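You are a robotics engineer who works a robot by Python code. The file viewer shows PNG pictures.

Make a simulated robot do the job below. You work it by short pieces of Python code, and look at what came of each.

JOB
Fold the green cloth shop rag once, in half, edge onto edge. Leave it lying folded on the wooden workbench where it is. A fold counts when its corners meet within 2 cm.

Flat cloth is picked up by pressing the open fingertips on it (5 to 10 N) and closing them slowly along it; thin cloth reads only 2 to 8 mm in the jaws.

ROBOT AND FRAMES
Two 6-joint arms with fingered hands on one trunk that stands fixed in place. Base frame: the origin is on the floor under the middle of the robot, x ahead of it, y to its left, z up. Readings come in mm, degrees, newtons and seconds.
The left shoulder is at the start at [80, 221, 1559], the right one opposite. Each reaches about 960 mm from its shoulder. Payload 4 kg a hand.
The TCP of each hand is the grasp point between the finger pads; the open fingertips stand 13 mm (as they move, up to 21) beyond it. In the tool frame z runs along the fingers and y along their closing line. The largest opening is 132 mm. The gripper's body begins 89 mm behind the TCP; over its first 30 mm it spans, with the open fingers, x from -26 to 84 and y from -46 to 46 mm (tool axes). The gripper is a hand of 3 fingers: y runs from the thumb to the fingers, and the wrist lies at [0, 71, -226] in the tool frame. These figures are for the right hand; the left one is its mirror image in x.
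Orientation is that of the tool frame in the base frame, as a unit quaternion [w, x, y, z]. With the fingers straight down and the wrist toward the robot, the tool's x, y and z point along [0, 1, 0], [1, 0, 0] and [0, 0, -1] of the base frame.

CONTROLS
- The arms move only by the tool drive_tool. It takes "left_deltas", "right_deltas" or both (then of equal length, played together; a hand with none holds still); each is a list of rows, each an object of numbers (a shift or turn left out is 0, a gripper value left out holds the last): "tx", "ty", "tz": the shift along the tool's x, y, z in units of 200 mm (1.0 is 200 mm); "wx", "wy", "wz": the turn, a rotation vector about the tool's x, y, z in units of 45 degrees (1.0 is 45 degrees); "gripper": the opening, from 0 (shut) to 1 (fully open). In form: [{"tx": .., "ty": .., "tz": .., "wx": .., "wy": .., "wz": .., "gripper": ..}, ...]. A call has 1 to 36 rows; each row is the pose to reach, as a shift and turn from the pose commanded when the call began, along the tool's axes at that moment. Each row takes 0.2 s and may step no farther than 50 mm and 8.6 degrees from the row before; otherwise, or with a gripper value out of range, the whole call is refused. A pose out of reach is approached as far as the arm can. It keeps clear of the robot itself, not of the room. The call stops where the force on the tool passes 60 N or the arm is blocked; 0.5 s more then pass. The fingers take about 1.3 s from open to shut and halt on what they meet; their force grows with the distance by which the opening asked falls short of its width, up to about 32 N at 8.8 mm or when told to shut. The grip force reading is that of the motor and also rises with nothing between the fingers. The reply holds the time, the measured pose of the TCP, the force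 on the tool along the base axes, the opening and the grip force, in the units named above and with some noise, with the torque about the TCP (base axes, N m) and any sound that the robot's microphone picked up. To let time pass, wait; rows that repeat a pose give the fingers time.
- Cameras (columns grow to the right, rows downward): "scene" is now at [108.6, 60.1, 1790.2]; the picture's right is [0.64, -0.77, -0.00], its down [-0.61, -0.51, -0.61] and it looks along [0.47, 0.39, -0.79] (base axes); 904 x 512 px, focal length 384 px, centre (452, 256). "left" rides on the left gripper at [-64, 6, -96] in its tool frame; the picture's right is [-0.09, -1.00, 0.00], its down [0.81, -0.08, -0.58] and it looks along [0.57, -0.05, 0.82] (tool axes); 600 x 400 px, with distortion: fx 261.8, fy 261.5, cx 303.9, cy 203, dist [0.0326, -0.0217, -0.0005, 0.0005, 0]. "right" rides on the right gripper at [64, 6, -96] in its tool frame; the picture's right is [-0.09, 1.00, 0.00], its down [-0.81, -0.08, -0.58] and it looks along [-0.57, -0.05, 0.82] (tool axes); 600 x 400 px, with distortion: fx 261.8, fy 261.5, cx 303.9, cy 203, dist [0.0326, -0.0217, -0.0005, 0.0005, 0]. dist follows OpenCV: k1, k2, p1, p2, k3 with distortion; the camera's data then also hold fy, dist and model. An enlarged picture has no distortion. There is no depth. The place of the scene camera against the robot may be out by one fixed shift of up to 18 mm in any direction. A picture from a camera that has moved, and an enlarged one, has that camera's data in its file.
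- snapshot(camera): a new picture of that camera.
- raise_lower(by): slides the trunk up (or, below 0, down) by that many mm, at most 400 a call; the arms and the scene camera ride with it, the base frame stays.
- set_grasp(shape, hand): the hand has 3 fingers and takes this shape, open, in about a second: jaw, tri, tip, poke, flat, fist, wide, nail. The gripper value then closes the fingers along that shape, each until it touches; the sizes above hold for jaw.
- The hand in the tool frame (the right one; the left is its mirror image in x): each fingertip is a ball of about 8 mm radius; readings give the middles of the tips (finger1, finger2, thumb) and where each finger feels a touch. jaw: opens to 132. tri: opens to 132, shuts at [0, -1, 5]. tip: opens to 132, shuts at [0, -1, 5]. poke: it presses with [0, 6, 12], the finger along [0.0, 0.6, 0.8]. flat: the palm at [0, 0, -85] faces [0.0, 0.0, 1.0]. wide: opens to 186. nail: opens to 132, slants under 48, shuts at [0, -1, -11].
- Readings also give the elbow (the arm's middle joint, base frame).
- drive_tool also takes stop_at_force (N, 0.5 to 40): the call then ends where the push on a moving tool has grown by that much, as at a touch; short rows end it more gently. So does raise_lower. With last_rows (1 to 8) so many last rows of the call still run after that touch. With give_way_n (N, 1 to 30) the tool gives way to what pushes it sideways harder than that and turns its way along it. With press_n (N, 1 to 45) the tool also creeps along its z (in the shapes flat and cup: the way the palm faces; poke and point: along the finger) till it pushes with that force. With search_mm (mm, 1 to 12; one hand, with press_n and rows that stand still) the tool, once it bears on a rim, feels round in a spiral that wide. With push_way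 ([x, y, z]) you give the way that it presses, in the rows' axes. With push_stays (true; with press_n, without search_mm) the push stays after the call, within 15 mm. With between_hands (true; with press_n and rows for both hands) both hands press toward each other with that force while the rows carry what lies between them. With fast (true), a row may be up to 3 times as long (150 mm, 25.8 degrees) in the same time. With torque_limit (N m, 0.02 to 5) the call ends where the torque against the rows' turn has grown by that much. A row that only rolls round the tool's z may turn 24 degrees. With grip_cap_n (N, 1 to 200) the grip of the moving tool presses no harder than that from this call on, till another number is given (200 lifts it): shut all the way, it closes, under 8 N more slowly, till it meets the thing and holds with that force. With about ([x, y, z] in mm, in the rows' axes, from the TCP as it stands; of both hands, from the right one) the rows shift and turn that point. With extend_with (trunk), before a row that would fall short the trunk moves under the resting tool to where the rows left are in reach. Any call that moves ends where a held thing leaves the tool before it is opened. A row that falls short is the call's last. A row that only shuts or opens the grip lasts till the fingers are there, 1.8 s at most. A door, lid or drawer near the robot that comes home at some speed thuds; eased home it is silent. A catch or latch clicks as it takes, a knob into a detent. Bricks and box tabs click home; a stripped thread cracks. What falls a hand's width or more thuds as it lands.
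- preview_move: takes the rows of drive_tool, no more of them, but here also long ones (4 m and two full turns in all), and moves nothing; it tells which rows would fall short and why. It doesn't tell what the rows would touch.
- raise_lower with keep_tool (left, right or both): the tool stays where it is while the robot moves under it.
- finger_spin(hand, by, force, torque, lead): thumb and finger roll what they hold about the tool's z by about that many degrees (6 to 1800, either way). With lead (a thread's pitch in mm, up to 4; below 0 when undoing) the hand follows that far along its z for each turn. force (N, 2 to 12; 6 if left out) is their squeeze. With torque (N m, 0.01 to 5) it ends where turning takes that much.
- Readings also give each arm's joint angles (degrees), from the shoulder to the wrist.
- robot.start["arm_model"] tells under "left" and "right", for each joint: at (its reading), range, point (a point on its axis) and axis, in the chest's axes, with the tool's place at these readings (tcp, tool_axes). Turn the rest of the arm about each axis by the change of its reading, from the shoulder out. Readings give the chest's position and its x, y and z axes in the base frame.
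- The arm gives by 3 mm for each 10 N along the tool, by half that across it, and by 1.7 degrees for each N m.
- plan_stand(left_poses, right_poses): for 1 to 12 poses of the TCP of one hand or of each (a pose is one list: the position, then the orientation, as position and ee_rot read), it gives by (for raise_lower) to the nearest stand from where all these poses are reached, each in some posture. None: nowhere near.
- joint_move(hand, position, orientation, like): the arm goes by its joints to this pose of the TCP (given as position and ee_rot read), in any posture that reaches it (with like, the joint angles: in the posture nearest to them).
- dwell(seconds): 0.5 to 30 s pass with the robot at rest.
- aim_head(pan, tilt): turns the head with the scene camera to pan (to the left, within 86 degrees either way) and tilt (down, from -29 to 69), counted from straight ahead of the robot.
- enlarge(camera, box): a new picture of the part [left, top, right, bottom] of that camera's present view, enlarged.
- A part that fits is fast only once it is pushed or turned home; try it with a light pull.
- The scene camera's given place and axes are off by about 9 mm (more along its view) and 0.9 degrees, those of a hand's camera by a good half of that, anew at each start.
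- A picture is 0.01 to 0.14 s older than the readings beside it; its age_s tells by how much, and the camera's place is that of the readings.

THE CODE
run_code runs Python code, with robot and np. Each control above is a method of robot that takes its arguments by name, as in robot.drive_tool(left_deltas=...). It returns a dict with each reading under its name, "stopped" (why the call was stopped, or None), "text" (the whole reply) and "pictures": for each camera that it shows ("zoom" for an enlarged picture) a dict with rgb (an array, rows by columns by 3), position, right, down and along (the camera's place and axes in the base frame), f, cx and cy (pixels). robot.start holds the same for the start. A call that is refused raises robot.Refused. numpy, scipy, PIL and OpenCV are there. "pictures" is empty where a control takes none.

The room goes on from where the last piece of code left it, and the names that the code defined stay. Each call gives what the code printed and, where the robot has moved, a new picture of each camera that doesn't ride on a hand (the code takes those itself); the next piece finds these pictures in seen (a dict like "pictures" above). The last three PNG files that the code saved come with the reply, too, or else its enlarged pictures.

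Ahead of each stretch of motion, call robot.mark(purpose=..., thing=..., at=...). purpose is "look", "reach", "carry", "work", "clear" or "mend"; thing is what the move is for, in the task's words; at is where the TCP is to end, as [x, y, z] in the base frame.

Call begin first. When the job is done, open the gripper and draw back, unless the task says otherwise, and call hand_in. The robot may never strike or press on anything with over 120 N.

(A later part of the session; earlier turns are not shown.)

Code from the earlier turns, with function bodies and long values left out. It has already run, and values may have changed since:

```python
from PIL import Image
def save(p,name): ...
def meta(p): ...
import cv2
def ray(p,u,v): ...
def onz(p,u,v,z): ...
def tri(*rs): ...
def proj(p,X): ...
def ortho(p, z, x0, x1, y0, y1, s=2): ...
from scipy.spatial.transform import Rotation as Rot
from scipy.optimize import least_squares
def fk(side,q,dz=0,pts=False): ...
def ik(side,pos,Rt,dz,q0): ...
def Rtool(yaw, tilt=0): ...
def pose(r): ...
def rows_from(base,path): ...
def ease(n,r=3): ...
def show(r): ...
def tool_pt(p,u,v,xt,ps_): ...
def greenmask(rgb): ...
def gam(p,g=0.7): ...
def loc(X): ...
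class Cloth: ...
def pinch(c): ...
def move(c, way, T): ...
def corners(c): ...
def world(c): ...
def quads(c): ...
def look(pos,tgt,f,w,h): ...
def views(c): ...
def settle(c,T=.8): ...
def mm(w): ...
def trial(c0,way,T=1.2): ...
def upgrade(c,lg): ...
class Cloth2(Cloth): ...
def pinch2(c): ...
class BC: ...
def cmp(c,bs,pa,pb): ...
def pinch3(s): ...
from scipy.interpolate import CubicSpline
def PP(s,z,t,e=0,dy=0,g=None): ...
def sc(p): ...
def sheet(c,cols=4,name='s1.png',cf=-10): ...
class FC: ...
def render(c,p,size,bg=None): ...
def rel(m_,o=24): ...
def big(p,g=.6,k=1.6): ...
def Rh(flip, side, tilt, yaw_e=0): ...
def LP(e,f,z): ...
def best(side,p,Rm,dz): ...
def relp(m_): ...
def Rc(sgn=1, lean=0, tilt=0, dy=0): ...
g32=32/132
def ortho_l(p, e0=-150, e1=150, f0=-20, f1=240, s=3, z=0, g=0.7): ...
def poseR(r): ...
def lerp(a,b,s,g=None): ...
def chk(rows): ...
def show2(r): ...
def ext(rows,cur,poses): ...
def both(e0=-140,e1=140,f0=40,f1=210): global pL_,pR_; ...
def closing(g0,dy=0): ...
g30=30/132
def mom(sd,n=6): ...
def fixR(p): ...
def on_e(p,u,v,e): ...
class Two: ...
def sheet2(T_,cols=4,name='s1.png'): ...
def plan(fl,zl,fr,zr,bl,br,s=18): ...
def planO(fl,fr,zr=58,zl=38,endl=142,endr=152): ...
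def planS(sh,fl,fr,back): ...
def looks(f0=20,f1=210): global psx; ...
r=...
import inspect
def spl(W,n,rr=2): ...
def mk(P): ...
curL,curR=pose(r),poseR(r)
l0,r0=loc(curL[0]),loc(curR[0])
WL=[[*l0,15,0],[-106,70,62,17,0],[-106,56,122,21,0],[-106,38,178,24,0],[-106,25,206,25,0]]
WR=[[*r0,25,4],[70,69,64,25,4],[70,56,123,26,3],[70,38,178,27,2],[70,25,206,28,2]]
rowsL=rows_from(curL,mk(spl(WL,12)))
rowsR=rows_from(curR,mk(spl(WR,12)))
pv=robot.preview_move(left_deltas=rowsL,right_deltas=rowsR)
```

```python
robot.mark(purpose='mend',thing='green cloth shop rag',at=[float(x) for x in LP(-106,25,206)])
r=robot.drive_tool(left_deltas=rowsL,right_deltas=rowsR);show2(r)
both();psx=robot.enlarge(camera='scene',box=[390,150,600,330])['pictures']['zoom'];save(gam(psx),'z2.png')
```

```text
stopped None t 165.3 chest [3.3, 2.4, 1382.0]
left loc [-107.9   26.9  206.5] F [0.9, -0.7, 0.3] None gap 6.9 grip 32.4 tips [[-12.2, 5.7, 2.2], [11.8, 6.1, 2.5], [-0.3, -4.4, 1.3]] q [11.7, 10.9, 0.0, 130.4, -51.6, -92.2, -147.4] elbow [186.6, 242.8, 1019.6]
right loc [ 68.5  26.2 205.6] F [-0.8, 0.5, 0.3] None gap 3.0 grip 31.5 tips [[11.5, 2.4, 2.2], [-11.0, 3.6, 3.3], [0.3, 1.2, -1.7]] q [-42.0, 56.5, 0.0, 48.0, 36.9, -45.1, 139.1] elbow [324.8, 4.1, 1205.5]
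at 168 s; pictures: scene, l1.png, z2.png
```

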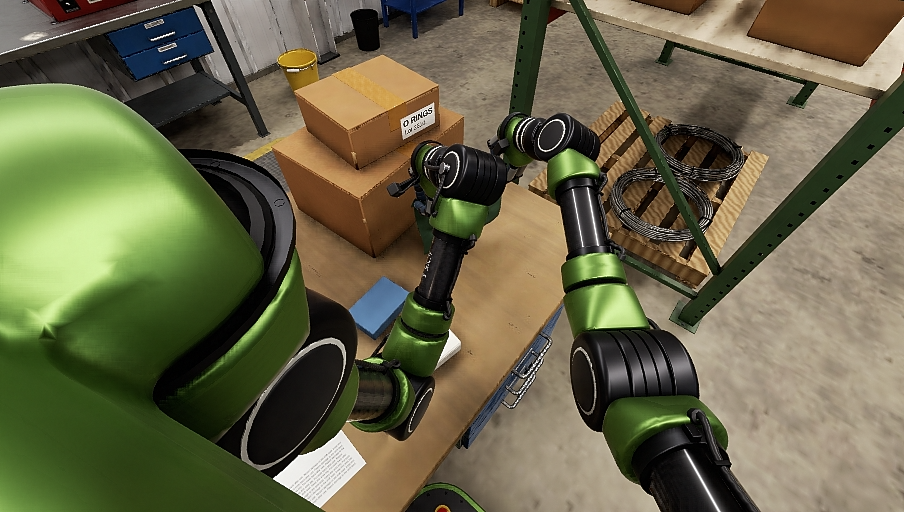

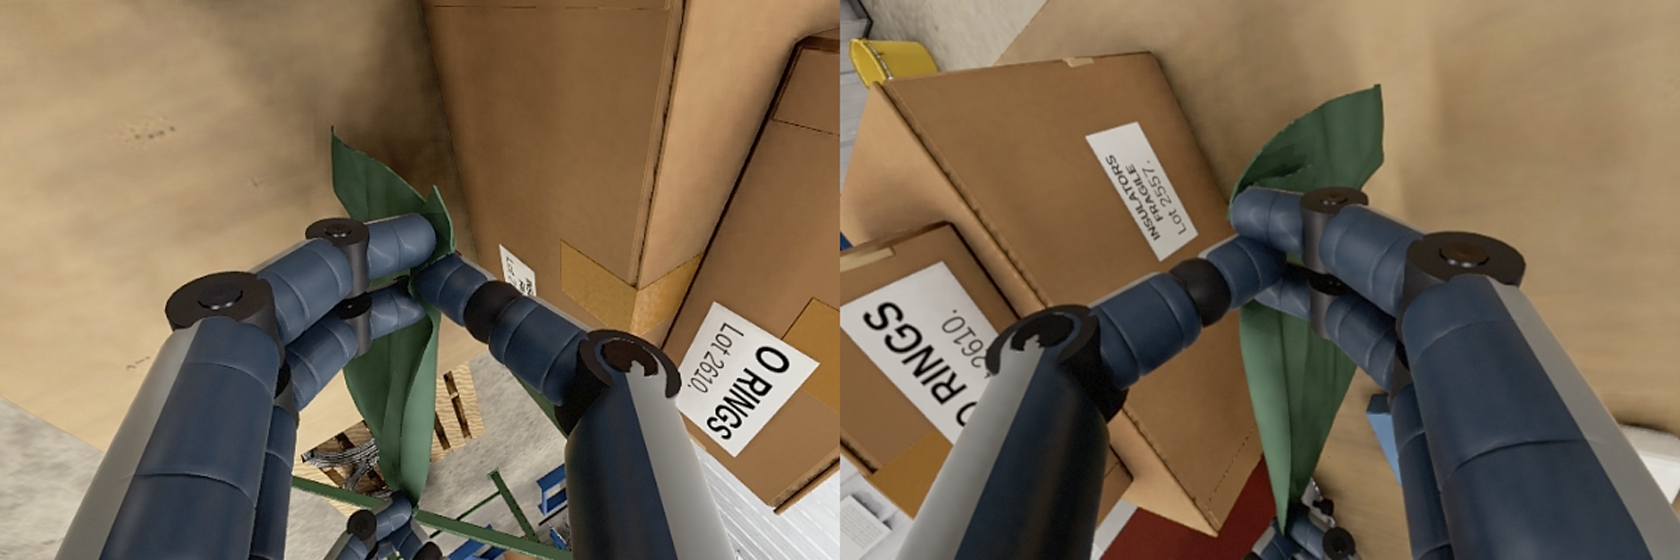

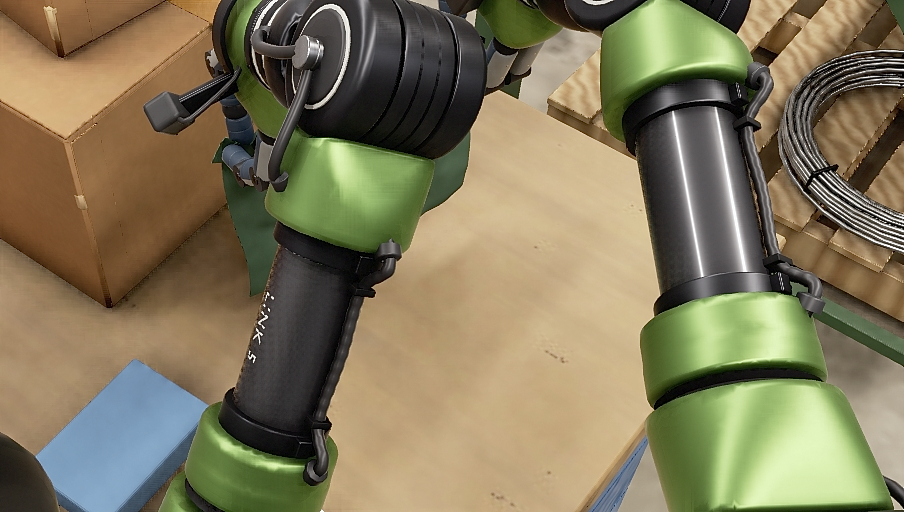

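```python
X,e_=tri(ray(pL_,237,90),ray(sc(psx),251,295));print('C',loc(X),e_)
X,e_=tri(ray(fixR(pR_),385.7,60.7),ray(sc(psx),463,182));print('B',loc(X),e_)
zr=robot.enlarge(camera='right',box=[240,40,420,200])['pictures']['zoom'];save(gam(zr,.55),'zr.png')
zr2=robot.enlarge(camera='right',box=[250,200,410,400])['pictures']['zoom'];save(gam(zr2,.55),'zr2.png')
zl=robot.enlarge(camera='left',box=[210,190,370,390])['pictures']['zoom'];save(gam(zl,.55),'zl.png')
```

```text
C [-108.9   12.2   21.9] [np.float64(0.4201299781673061), np.float64(0.4201299781673102)]
B [97.5 22.8 51.4] [np.float64(2.425043417664605), np.float64(2.4250434176647397)]
at 173 s; pictures: zr.png, zr2.png, zl.png
```

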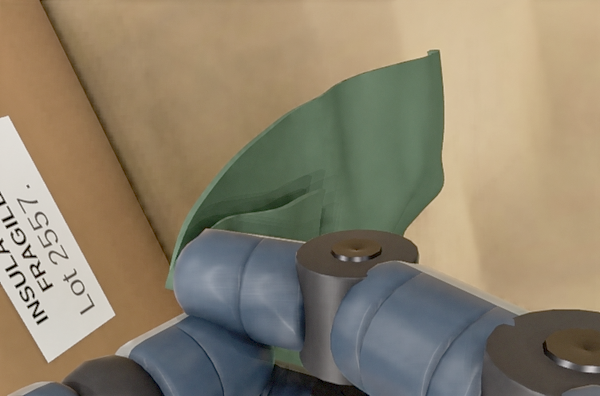

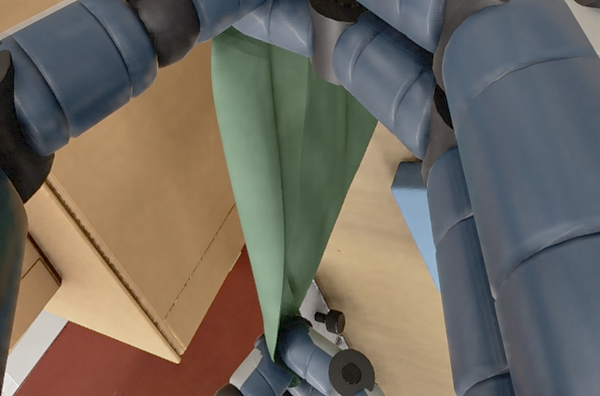

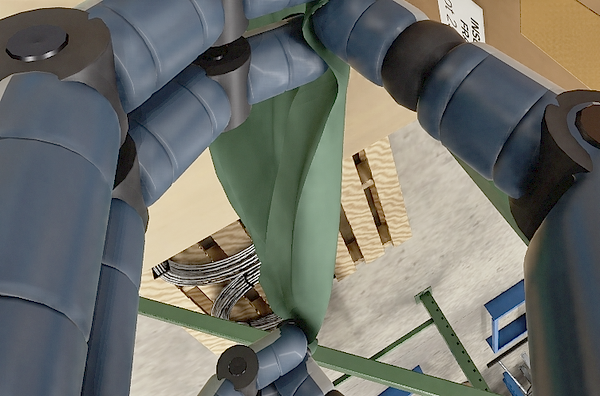

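```python
curL,curR=pose(r),poseR(r)
# row, f, z, tilt
KL=np.array([[0,27,206.5,25],[2,36,192,24.5],[4,60,168,22],[6,96,136,18],[8,136,102,13],[10,174,72,8],[12,201,53,3],[13,206,46,1],[14,204,37,0],[15,198,27,0],[16,192,19,0],[17,193,16.5,0],[18,205,16,1],[19,220,16,2],[20,231,16,3],[21,234,16,3]])
KR=np.array([[0,26,205.6,28],[2,33,182,27],[4,53,152,24],[6,86,122,19],[8,124,94,14],[10,160,72,8],[12,186,60,3],[13,191,54,1],[14,189,45,0],[15,183,34,0],[16,177,25,0],[17,178,20,0],[18,190,18,1],[19,205,17,2],[20,216,17,3],[21,219,17,3]])
from scipy.interpolate import PchipInterpolator as Pc
tt=np.arange(1,22)
aL=Pc(KL[:,0],KL[:,1:])(tt);aR=Pc(KR[:,0],KR[:,1:])(tt)
PL=[[-107,a[0],a[1],a[2],0] for a in aL];PR=[[68,a[0],a[1],a[2],2-1.5*min(1,t/12)] for a,t in zip(aR,tt)]
rowsL=rows_from(curL,mk(PL));rowsR=rows_from(curR,mk(PR))
print(chk(rowsL),chk(rowsR),np.round([np.linalg.norm(np.array(a[:3])-np.array(b[:3])) for a,b in zip(PL,PR)],1), np.linalg.norm(curL[0]-curR[0]))
pv=robot.preview_move(left_deltas=rowsL,right_deltas=rowsR);print(pv['text'])
for a in PL[8::3]:
    print(np.round(a),np.round(best('left',LP(*a[:3]),Rc(1,0,a[3]),-177)[0]))
print(LP(-107,234,16),LP(68,219,17),LP(100,270,0))
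```

```text
(np.float64(26.3), np.float64(2.6)) (np.float64(23.8), np.float64(3.0)) [175.1 175.3 175.6 175.9 175.9 175.8 175.7 175.6 175.5 175.6 175.7 175.8
 175.8 175.8 175.8 175.7 175.7 175.7 175.6 175.6 175.6] 176.33108064093523
every row is in reach
left fingertips at the last pose, as now bent (base frame): [[402.0, 247.0, 896.0], [425.0, 240.0, 895.0], [417.0, 254.0, 897.0]]
right fingertips at the last pose, as now bent (base frame): [[595.0, 202.0, 898.0], [572.0, 208.0, 896.0], [585.0, 208.0, 902.0]]
[-107.  156.   86.   10.    0.] [  -0.   -2.    0.  128.  -48. -100. -129.]
[-107.  201.   53.    3.    0.] [  -3.   -4.    0.  127.  -43. -104. -123.]
[-107.  198.   27.    0.    0.] [  -1.   -5.    0.  124.  -39. -101. -122.]
[-107.  205.   16.    1.    0.] [  -3.   -7.    0.  123.  -40. -100. -119.]
[-107.  234.   16.    3.    0.] [  -9.   -8.    0.  124.  -44. -103. -115.]
[413.  249.5 899. ] [583.6 207.5 900. ] [597.5 148.9 883. ]
at 177 s; pictures: scene
```

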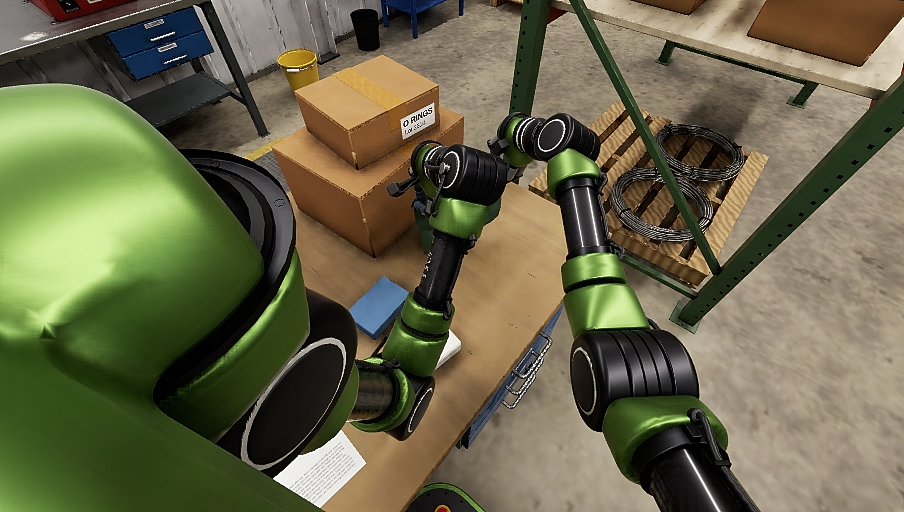

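```python
robot.mark(purpose='mend',thing='green cloth shop rag',at=[float(x) for x in LP(-107,234,16)])
r=robot.drive_tool(left_deltas=rowsL,right_deltas=rowsR);show2(r)
looks(30,290)
```

```text
stopped None t 182.6 chest [2.6, 1.7, 1382.0]
left loc [-105.5  232.5   15.8] F [0.1, 0.3, -0.2] None gap 6.9 grip 31.8 tips [[-12.2, 5.7, 2.2], [11.8, 6.1, 2.5], [-0.3, -4.4, 1.3]] q [-9.1, -7.9, 0.0, 123.9, -43.3, -102.6, -114.7] elbow [62.1, 220.6, 1008.2]
right loc [ 68.  219.6  15.7] F [-0.5, -0.6, -0.3] None gap 3.1 grip 31.5 tips [[11.5, 2.4, 2.2], [-11.0, 3.6, 3.3], [0.3, 1.2, -1.7]] q [-36.4, 34.5, 0.0, 66.3, 25.2, -64.9, 141.6] elbow [272.9, -75.8, 1094.1]
at 186 s; pictures: scene, l1.png, o1.png, z2.png
```

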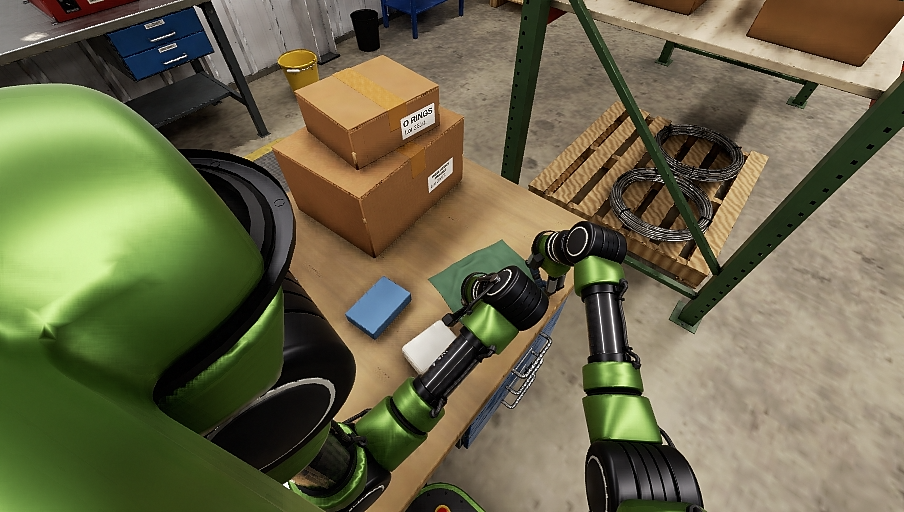

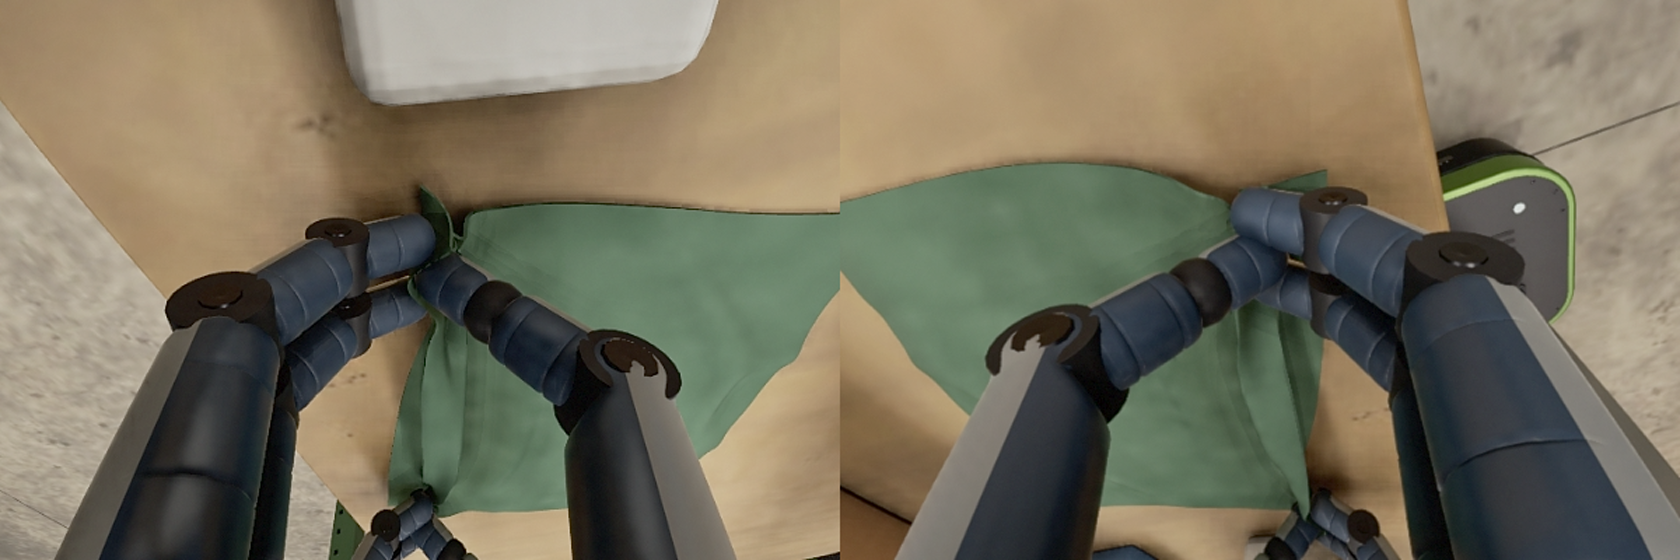

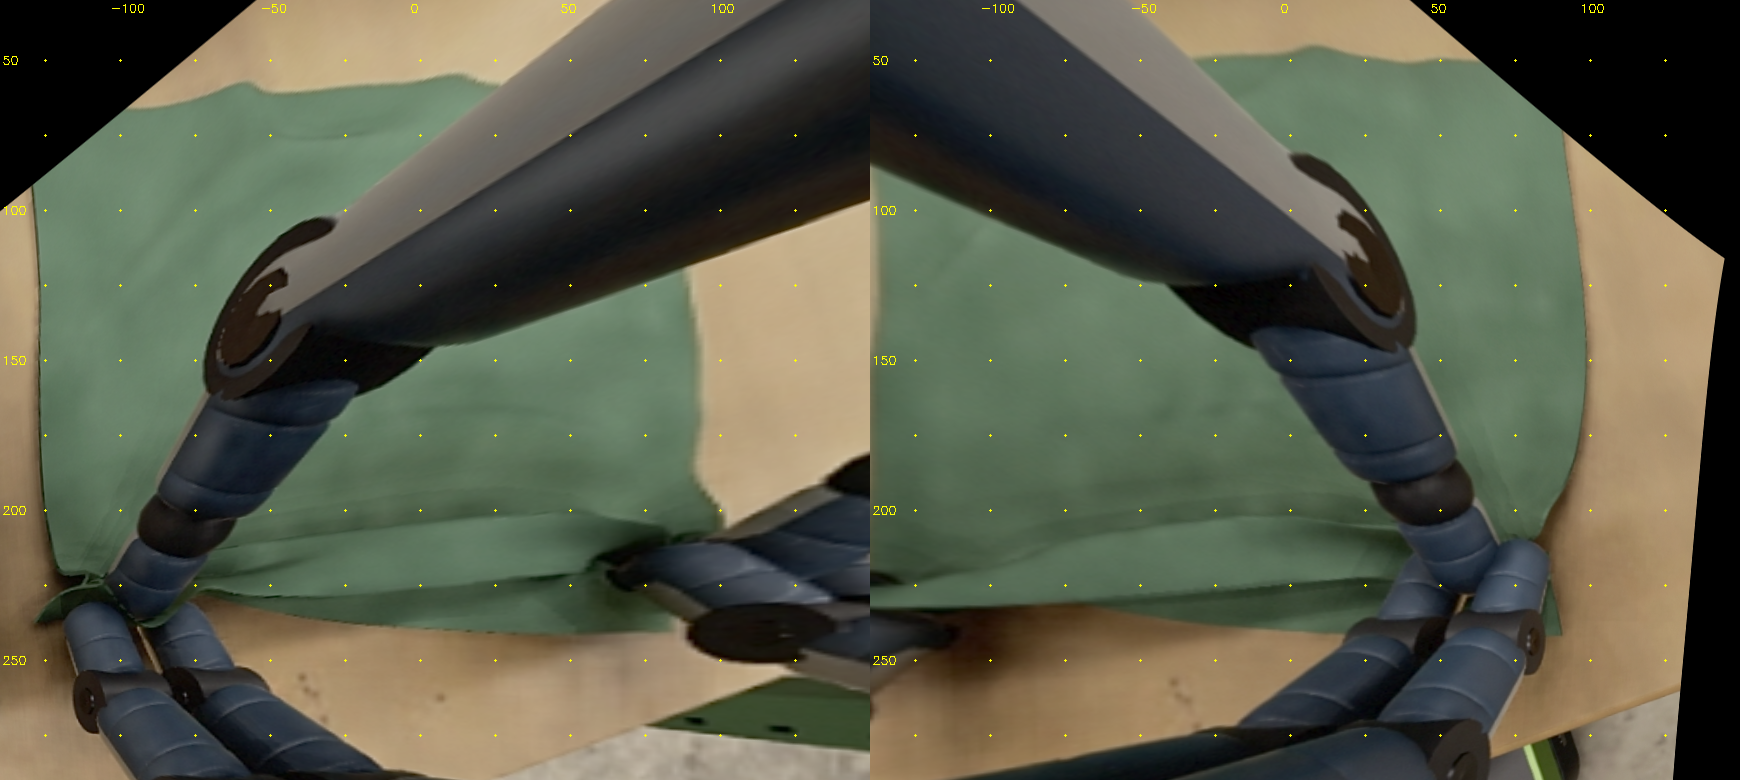

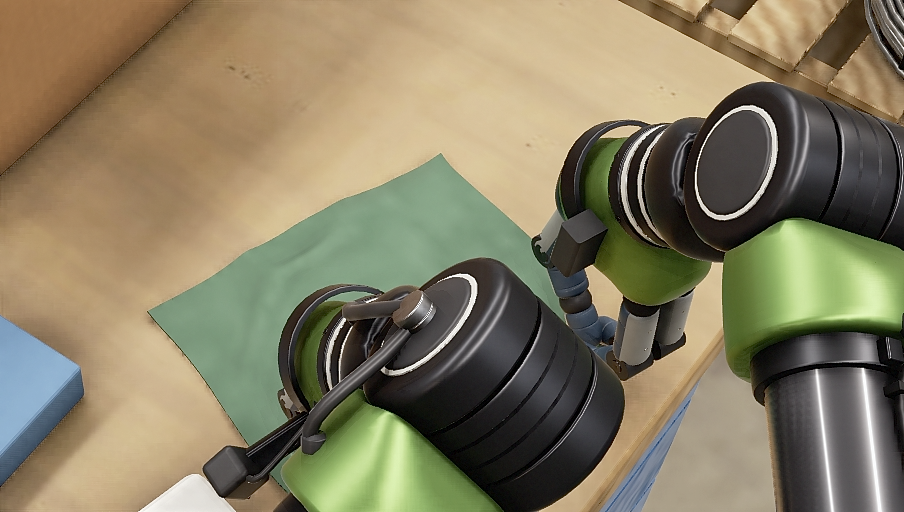

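```python
def subcorner(p,u,v,w=14,k=8):
    im=gam(p)['rgb'];c=im[max(0,v-w):v+w,max(0,u-w):u+w]
    return cv2.resize(c,None,fx=k,fy=k,interpolation=cv2.INTER_CUBIC)
for nm,(u,v) in dict(C=(148,312),B=(441,153.5),near1=(200,375),near2=(240,435),far1=(490,200),far2=(530,238),mid=(300,222)).items():
    print(nm,loc(onz(sc(psx),u,v,883)))
Image.fromarray(np.hstack([ortho_l(sc(psx),-160,130,20,270)])).save('o2.png')
```

```text
C [-130.6   66.2    0. ]
B [86.7 57.2  0. ]
near1 [-126.6  119.2    0. ]
near2 [-127.4  164.1    0. ]
far1 [ 90.3 103.5   0. ]
far2 [ 93.1 139.7   0. ]
mid [-19.   56.7   0. ]
at 186 s; pictures: o2.png
```

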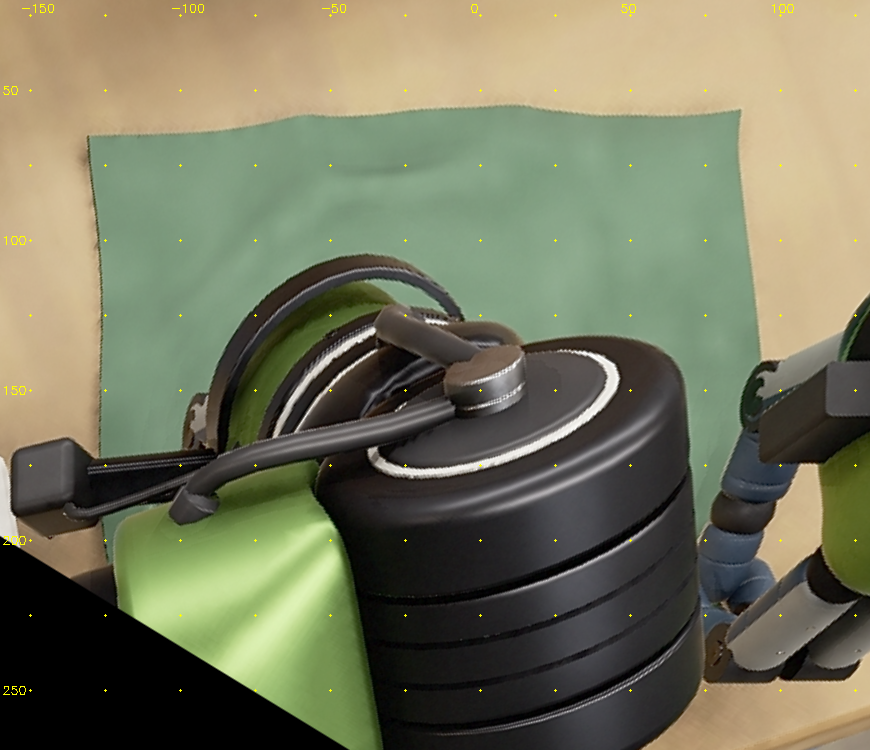

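```python
print(g30,g32)
curL,curR=pose(r),poseR(r)
l0,r0=loc(curL[0]),loc(curR[0])
tL=np.array([-107,176.5,18.]);tR=np.array([75,167.5,18.])
def hop(a,b,t0,lean,tilt):
    #      df    z    s    g
    K=[(3,17,0,.12),(6,21,0,.16),(6,31,0,.2),(3,42,.1,g30),(0,48,.3,g30),(0,46,.58,g30),(0,37,.82,g30),(0,27,.96,g30),(0,20,1,g30),(0,b[2],1,g30)]
    return [(LP(a[0]+(b[0]-a[0])*s,a[1]+(b[1]-a[1])*s+df,z),Rc(1,lean,t0+(tilt-t0)*s,3*s),float(g)) for df,z,s,g in K]
rowsL=rows_from(curL,hop(l0,tL,3,0,0));rowsR=rows_from(curR,hop(r0,tR,3,.5,-.2))
print(chk(rowsL),chk(rowsR))
pv=robot.preview_move(left_deltas=rowsL,right_deltas=rowsR);print(pv['text'])
print(best('right',LP(75,167,5),Rc(1,0,0,3),-177))
```

```text
0.22727272727272727 0.24242424242424243
(np.float64(16.2), np.float64(1.2)) (np.float64(15.5), np.float64(1.2))
every row is in reach
left fingertips at the last pose, as now bent (base frame): [[418.0, 300.0, 899.0], [442.0, 294.0, 898.0], [433.0, 307.0, 900.0]]
right fingertips at the last pose, as now bent (base frame): [[619.0, 250.0, 900.0], [595.0, 254.0, 899.0], [608.0, 255.0, 904.0]]
(array([-38.8,  49.7,   0. ,  37.5,  26.8, -55.9, 135.6]), np.float64(2.52523189920144e-13))
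at 190 s; pictures: scene
```

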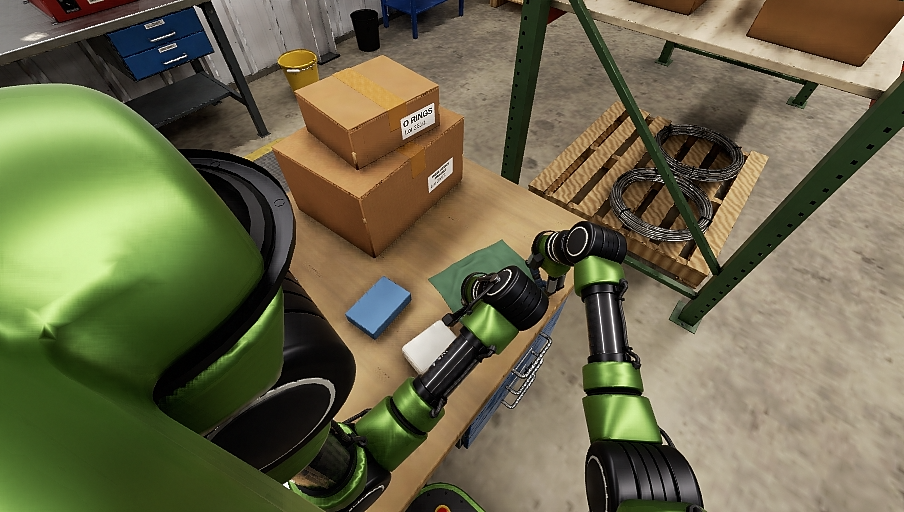

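```python
def hop(a,b,t0,lean,tilt):
    K=[(3,17,0,.12),(6,21,0,.16),(6,31,0,.2),(3,42,.1,g30),(0,48,.3,g30),(0,48,.58,g30),(0,44,.82,g30),(0,39,.96,g30),(0,36,1,g30)]
    return [(LP(a[0]+(b[0]-a[0])*s,a[1]+(b[1]-a[1])*s+df,z),Rc(1,lean,t0+(tilt-t0)*s,3*s),float(g)) for df,z,s,g in K]
rowsL=rows_from(curL,hop(l0,tL,3,0,0));rowsR=rows_from(curR,hop(r0,tR,3,.5,-.2))
robot.mark(purpose='reach',thing='middle line of the green rag',at=[float(x) for x in LP(-107,176.5,36)])
r=robot.drive_tool(left_deltas=rowsL,right_deltas=rowsR);show2(r)
looks(30,290)
```

```text
stopped None t 193.2 chest [3.0, 2.1, 1382.0]
left loc [-107.3  177.5   35.8] F [0.9, 0.3, 0.0] None gap 29.9 grip 0.0 tips [[-12.4, 22.9, 4.6], [12.1, 23.0, 5.4], [-0.2, -24.4, 3.7]] q [1.9, -3.7, 0.0, 124.1, -39.3, -102.4, -122.5] elbow [94.4, 222.7, 1007.4]
right loc [ 77.2 167.5  39.3] F [-0.2, 0.5, 0.3] None gap 29.9 grip 0.1 tips [[11.9, 23.1, 4.8], [-11.7, 22.3, 5.4], [0.4, -23.6, 4.4]] q [-38.9, 48.5, 0.0, 45.9, 24.1, -62.5, 139.4] elbow [316.8, -28.5, 1161.7]
at 193 s; pictures: scene, l1.png, o1.png, z2.png
```

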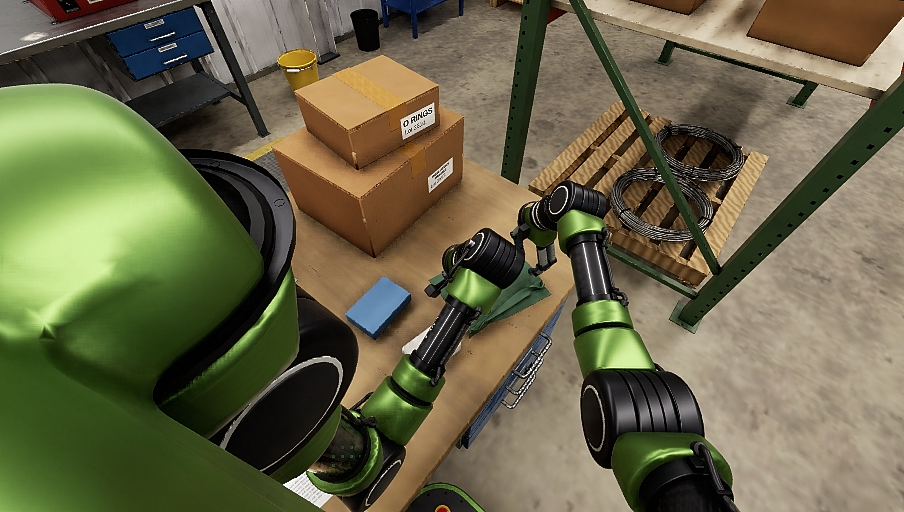

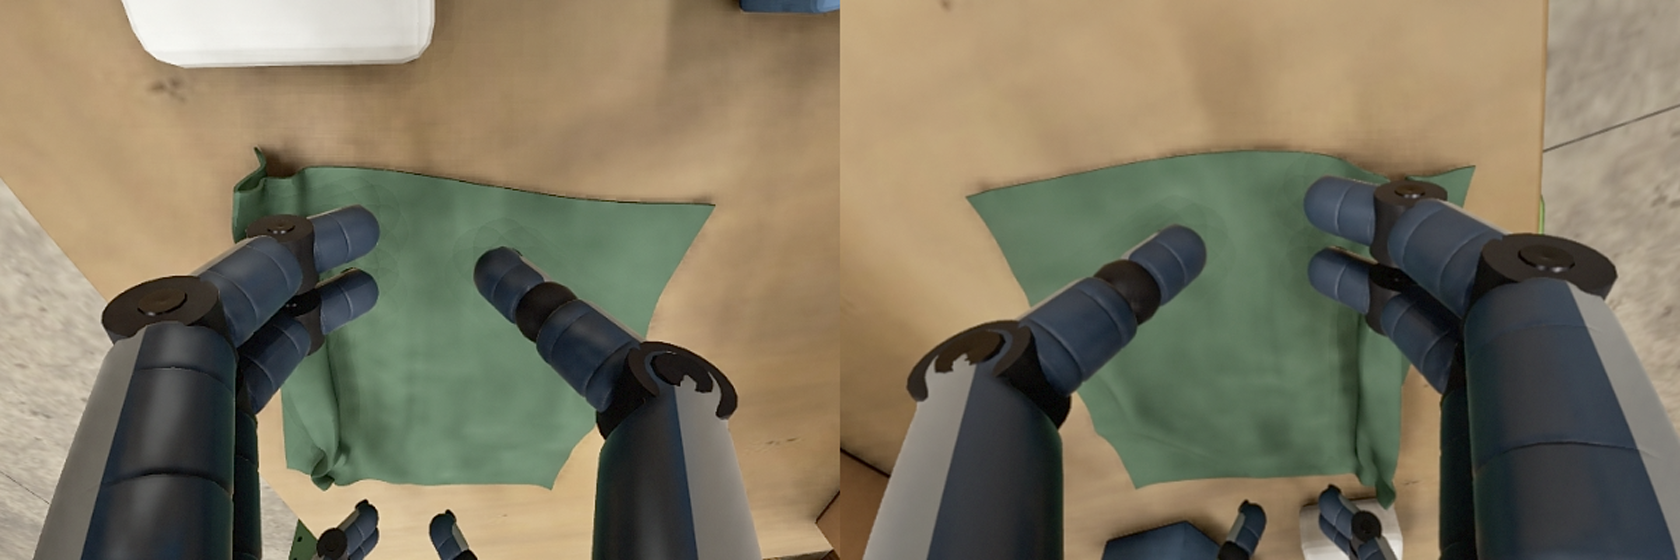

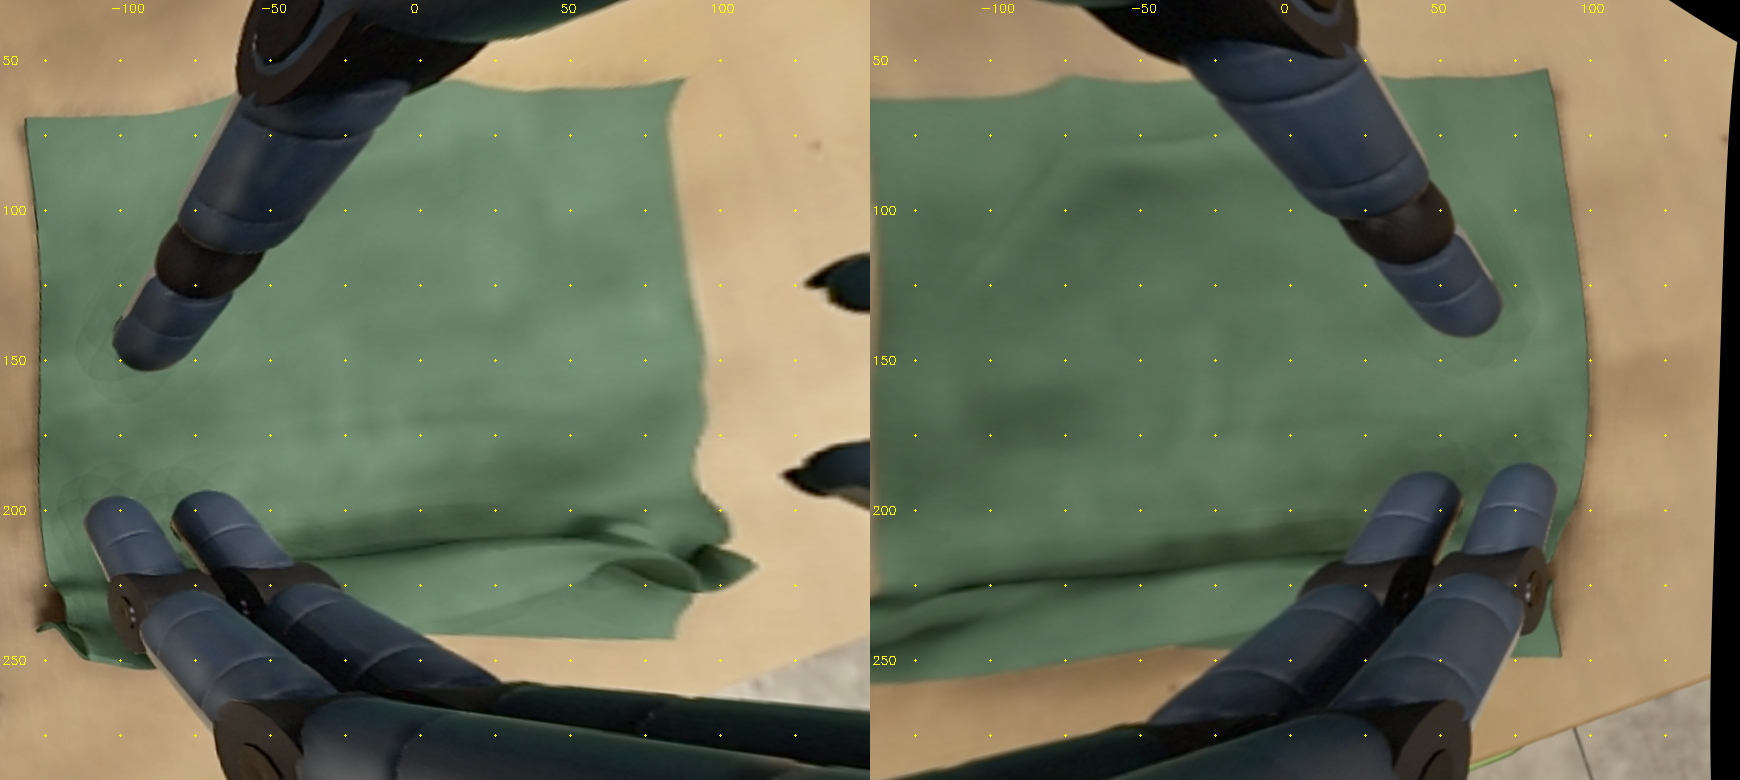

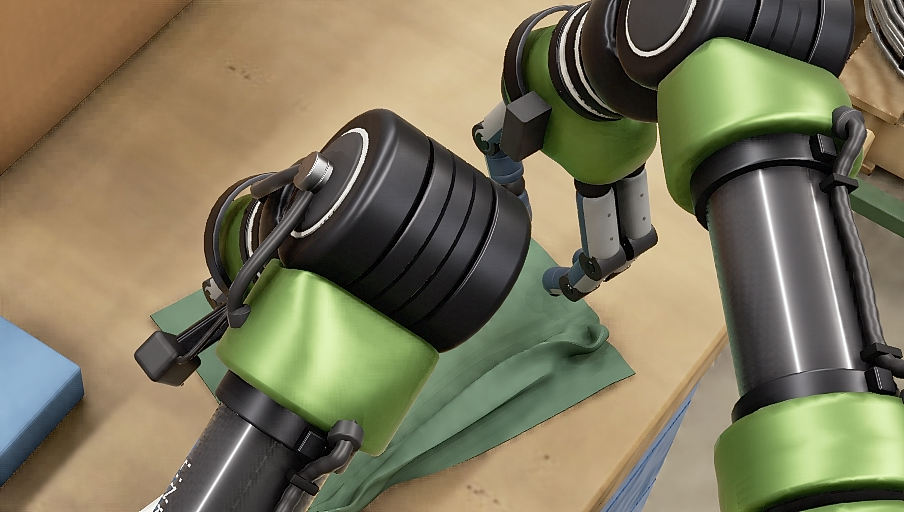

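```python
def tipsW(r,side):
    p,R_=(pose if side=='left' else poseR)(r);return [p+R_@np.array(t) for t in r[side+'_fingertips']]
TW=tipsW(r,'left')+tipsW(r,'right')
def ov(p,pts,g=.55):
    im=np.ascontiguousarray(gam(p,g)['rgb'])
    for X in pts:
        d=(X-p['position'])@p['along']
        if d<=0: continue
        u,v=proj(p,X)
        if abs(u)<3000 and abs(v)<3000:
            cv2.circle(im,(int(u*16),int(v*16)),int(16*8*p['f']/d),(255,255,0),1,cv2.LINE_AA,4);cv2.circle(im,(int(u*16),int(v*16)),16,(255,0,0),-1,cv2.LINE_AA,4)
    return im
Z={}
Z['l1']=robot.enlarge(camera='left',box=[205,115,415,255])['pictures']['zoom']
Z['l2']=robot.enlarge(camera='left',box=[195,260,405,400])['pictures']['zoom']
Z['r1']=robot.enlarge(camera='right',box=[195,105,405,245])['pictures']['zoom']
Z['r2']=robot.enlarge(camera='right',box=[195,260,405,400])['pictures']['zoom']
for k in Z: print(k,Z[k]['rgb'].shape,Z[k]['f'],Z[k]['cx'],Z[k]['cy'],Z[k].get('dist'),[np.round(proj(Z[k],X)) for X in TW])
Image.fromarray(cv2.resize(np.hstack([ov(Z['l1'],TW),ov(Z['l2'],TW)]),None,fx=1.5,fy=1.5,interpolation=cv2.INTER_CUBIC)).save('a.png')
Image.fromarray(cv2.resize(np.hstack([ov(Z['r1'],TW),ov(Z['r2'],TW)]),None,fx=1.5,fy=1.5,interpolation=cv2.INTER_CUBIC)).save('b.png')
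Z['s']=robot.enlarge(camera='scene',box=[495,225,565,280])['pictures']['zoom']
Image.fromarray(ov(sc(Z['s']),TW)).save('c.png')
for nm,(u,v) in dict(C=(150.5,315.5),A=(635,374)).items(): print(nm,loc(onz(sc(psx),u,v,883)))
```

```text
l1 (396, 600, 3) 741.5 283.0 248.4 None [array([139., 133.]), array([142., 261.]), array([432., 228.]), array([147., 751.]), array([150., 714.]), array([302., 739.])]
l2 (396, 600, 3) 748.4 311.1 -162.3 None [array([ 166., -278.]), array([ 169., -150.]), array([ 461., -182.]), array([174., 345.]), array([176., 307.]), array([330., 333.])]
r1 (396, 600, 3) 742.0 311.1 276.6 None [array([449., 756.]), array([450., 716.]), array([296., 751.]), array([471., 160.]), array([461., 284.]), array([182., 248.])]
r2 (396, 600, 3) 748.4 311.1 -162.3 None [array([450., 321.]), array([451., 281.]), array([296., 316.]), array([ 473., -280.]), array([ 463., -155.]), array([ 180., -191.])]
C [-130.5   68.8    0. ]
A [ 83.9 246.9   0. ]
at 193 s; pictures: a.png, b.png, c.png
```

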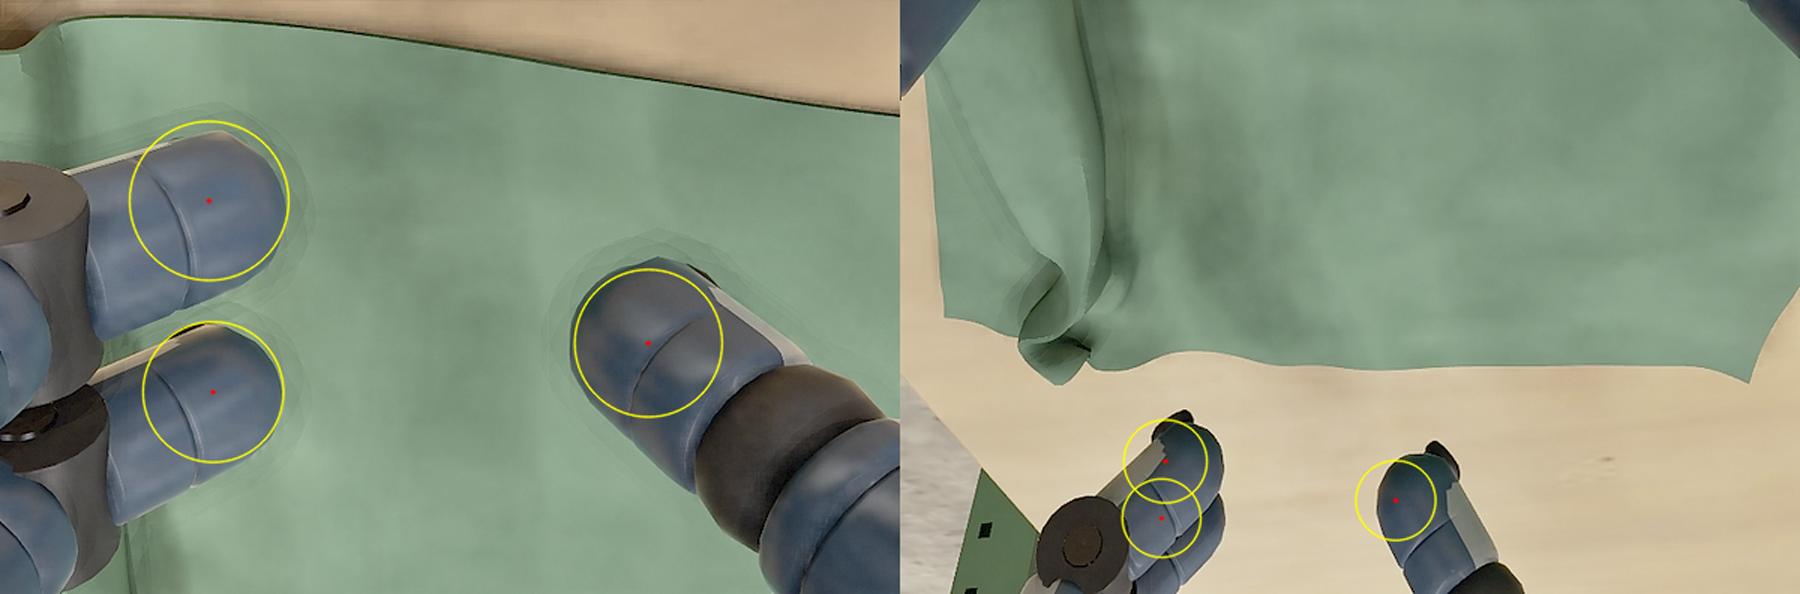

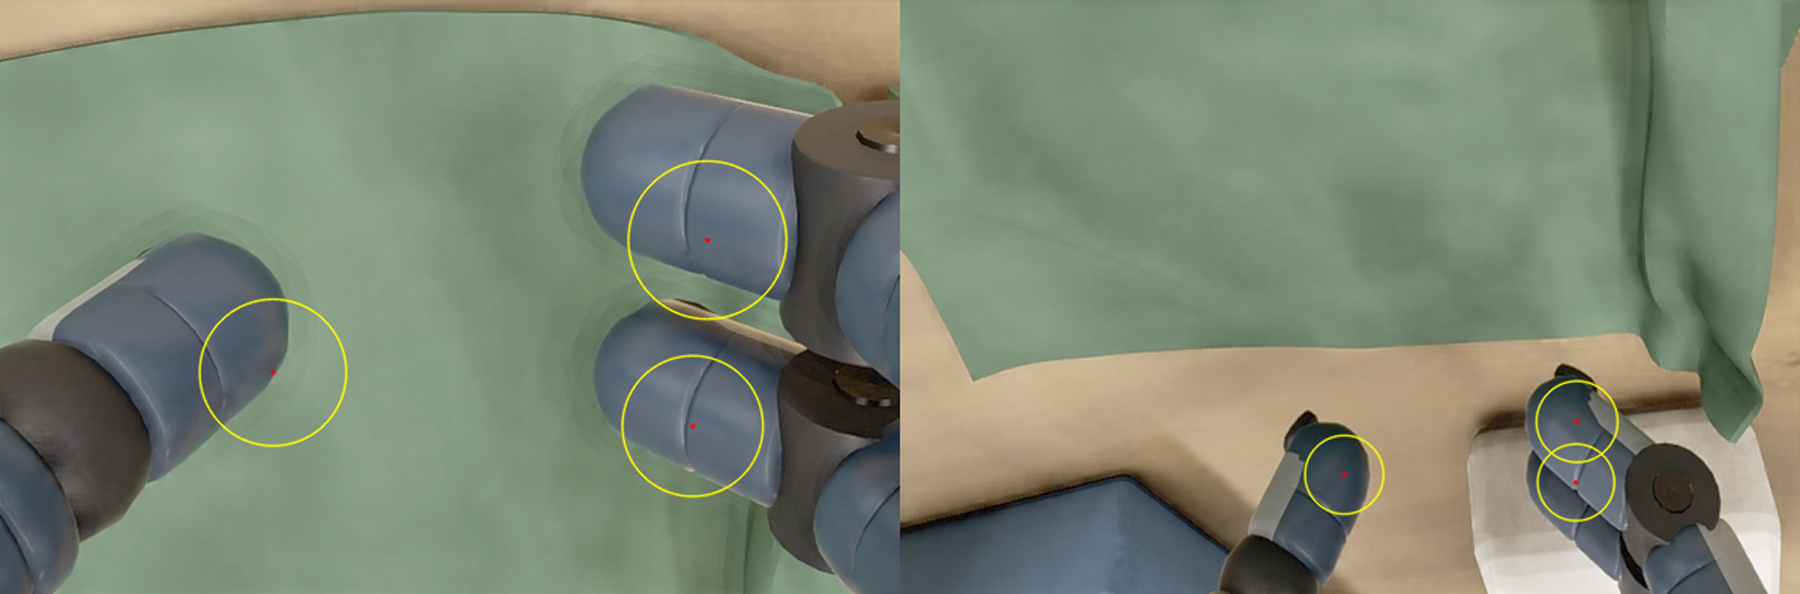

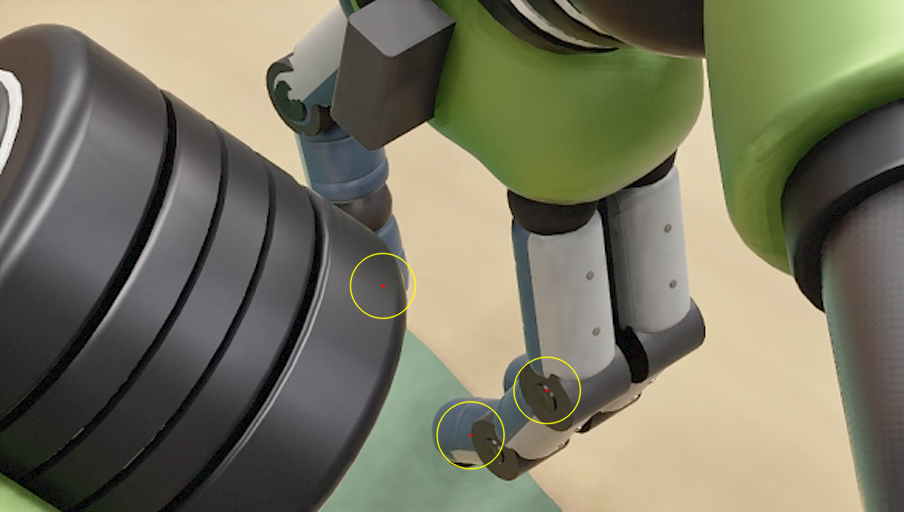

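```python
Z['lC']=robot.enlarge(camera='left',box=[480,125,540,165])['pictures']['zoom']
Z['rB']=robot.enlarge(camera='right',box=[60,120,120,160])['pictures']['zoom']
Z['rA']=robot.enlarge(camera='right',box=[420,100,480,140])['pictures']['zoom']
Image.fromarray(np.hstack([gam(Z[k])['rgb'] for k in('lC','rB','rA')])).save('a.png')
print([Z[k]['rgb'].shape for k in('lC','rB','rA')])
def d15(x,y): return ((x%900+.5)/1.5-.5,(y+.5)/1.5-.5)
OBS=[('L',Z['l1'],0,d15(211,207),4),('L',Z['l1'],1,d15(213,393),4),('L',Z['l1'],2,d15(646,336),4),
('L',Z['l2'],4,d15(1183,463),4),('L',Z['l2'],3,d15(1186,521),4),('L',Z['l2'],5,d15(1417,495),4),('L',Z['l2'],'A',d15(944,317),1.5),('L',Z['l2'],'B',d15(1750,383),1.5),
('R',Z['r1'],3,d15(660,170),4),('R',Z['r1'],4,d15(664,373),4),('R',Z['r1'],5,d15(214,312),4),
('R',Z['r2'],2,d15(1330,463),4),('R',Z['r2'],1,d15(1565,418),4),('R',Z['r2'],0,d15(1566,478),4),('R',Z['r2'],'C',d15(973,380),1.5),
('S',sc(Z['s']),4,(466,432),5),('S',sc(Z['s']),3,(536,386),7),('S',sc(psx),'C',(150.5,315.5),1),('S',sc(psx),'A',(635,374),1),
('L',pL_,'C',(715/1.4,205/1.4),1),('R',pR_,'B',(126/1.4,196/1.4),1),('R',pR_,'A',(636/1.4,165/1.4),1)]
def corr(p,x):
    q=dict(p);R_=Rot.from_rotvec(np.radians(x[3:6])).as_matrix()
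    for k in('right','down','along'):q[k]=R_@np.array(p[k])
    q['position']=np.array(p['position'])+x[:3];return q
def bundle(OBS):
    def res(x):
        cam=dict(L=x[0:6],R=x[6:12],S=x[12:18]);P=dict(A=LP(*x[18:21]),B=LP(*x[21:24]),C=LP(*x[24:27]));o=[]
        for c,p,k,uv,s in OBS:
            X=P[k] if isinstance(k,str) else TW[k]
            o+=list((proj(corr(p,cam[c]),X)-uv)/s)
        o+=list(x[0:3]/3.5)+list(x[3:6]/.5)+list(x[6:9]/3.5)+list(x[9:12]/.5)+list(x[12:15]/10)+list(x[15:18]/.6)+[x[20]/1.5,(x[23]-1)/2,x[26]/1.5]
        return np.array(o)
    s=least_squares(res,np.r_[np.zeros(18),84,246,0,87,57,0,-131,69,0]);cov=np.linalg.inv(s.jac.T@s.jac)
    return s,np.sqrt(np.diag(cov))
sB,sd_=bundle(OBS);print(np.round(sB.x[:18].reshape(3,6),2));print(np.round(sB.x[18:].reshape(3,3),1),np.round(sd_[18:],1));print(np.round(sB.fun,1))
```

```text
[(396, 600, 3), (396, 600, 3), (396, 600, 3)]
[[ -0.2   1.2   1.2   0.    0.1  -1.1]
 [-10.   -1.8  -2.8  -0.1   0.1  -0.5]
 [ -3.1  -1.8   5.4   0.   -0.   -0.1]]
[[  86.7  248.1   -1.2]
 [  86.4   60.8    2.7]
 [-130.3   69.2    1.3]] [0.6 0.6 0.7 0.7 0.9 0.9 0.8 0.9 0.8]
[-0.1 -0.3  0.9  0.2  0.3  0.6  0.1 -0.4 -0.8 -0.6 -0.5  0.5 -0.4  0.
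  0.2 -0.1  1.6 -0.5 -0.6 -0.  -0.4  0.9 -0.7  1.2  0.1 -0.8  0.  -0.2
  0.1 -0.3 -0.9  0.7  0.2  0.7 -0.1 -0.2  0.5 -0.3 -0.1 -0.1  0.2 -0.2
 -0.5  0.3 -0.1  0.3  0.3  0.   0.3 -2.2 -2.9 -0.5 -0.8 -0.3  0.1 -1.
 -0.3 -0.2  0.5  0.  -0.  -0.2 -0.8  0.8  0.9]
at 193 s; pictures: a.png
```

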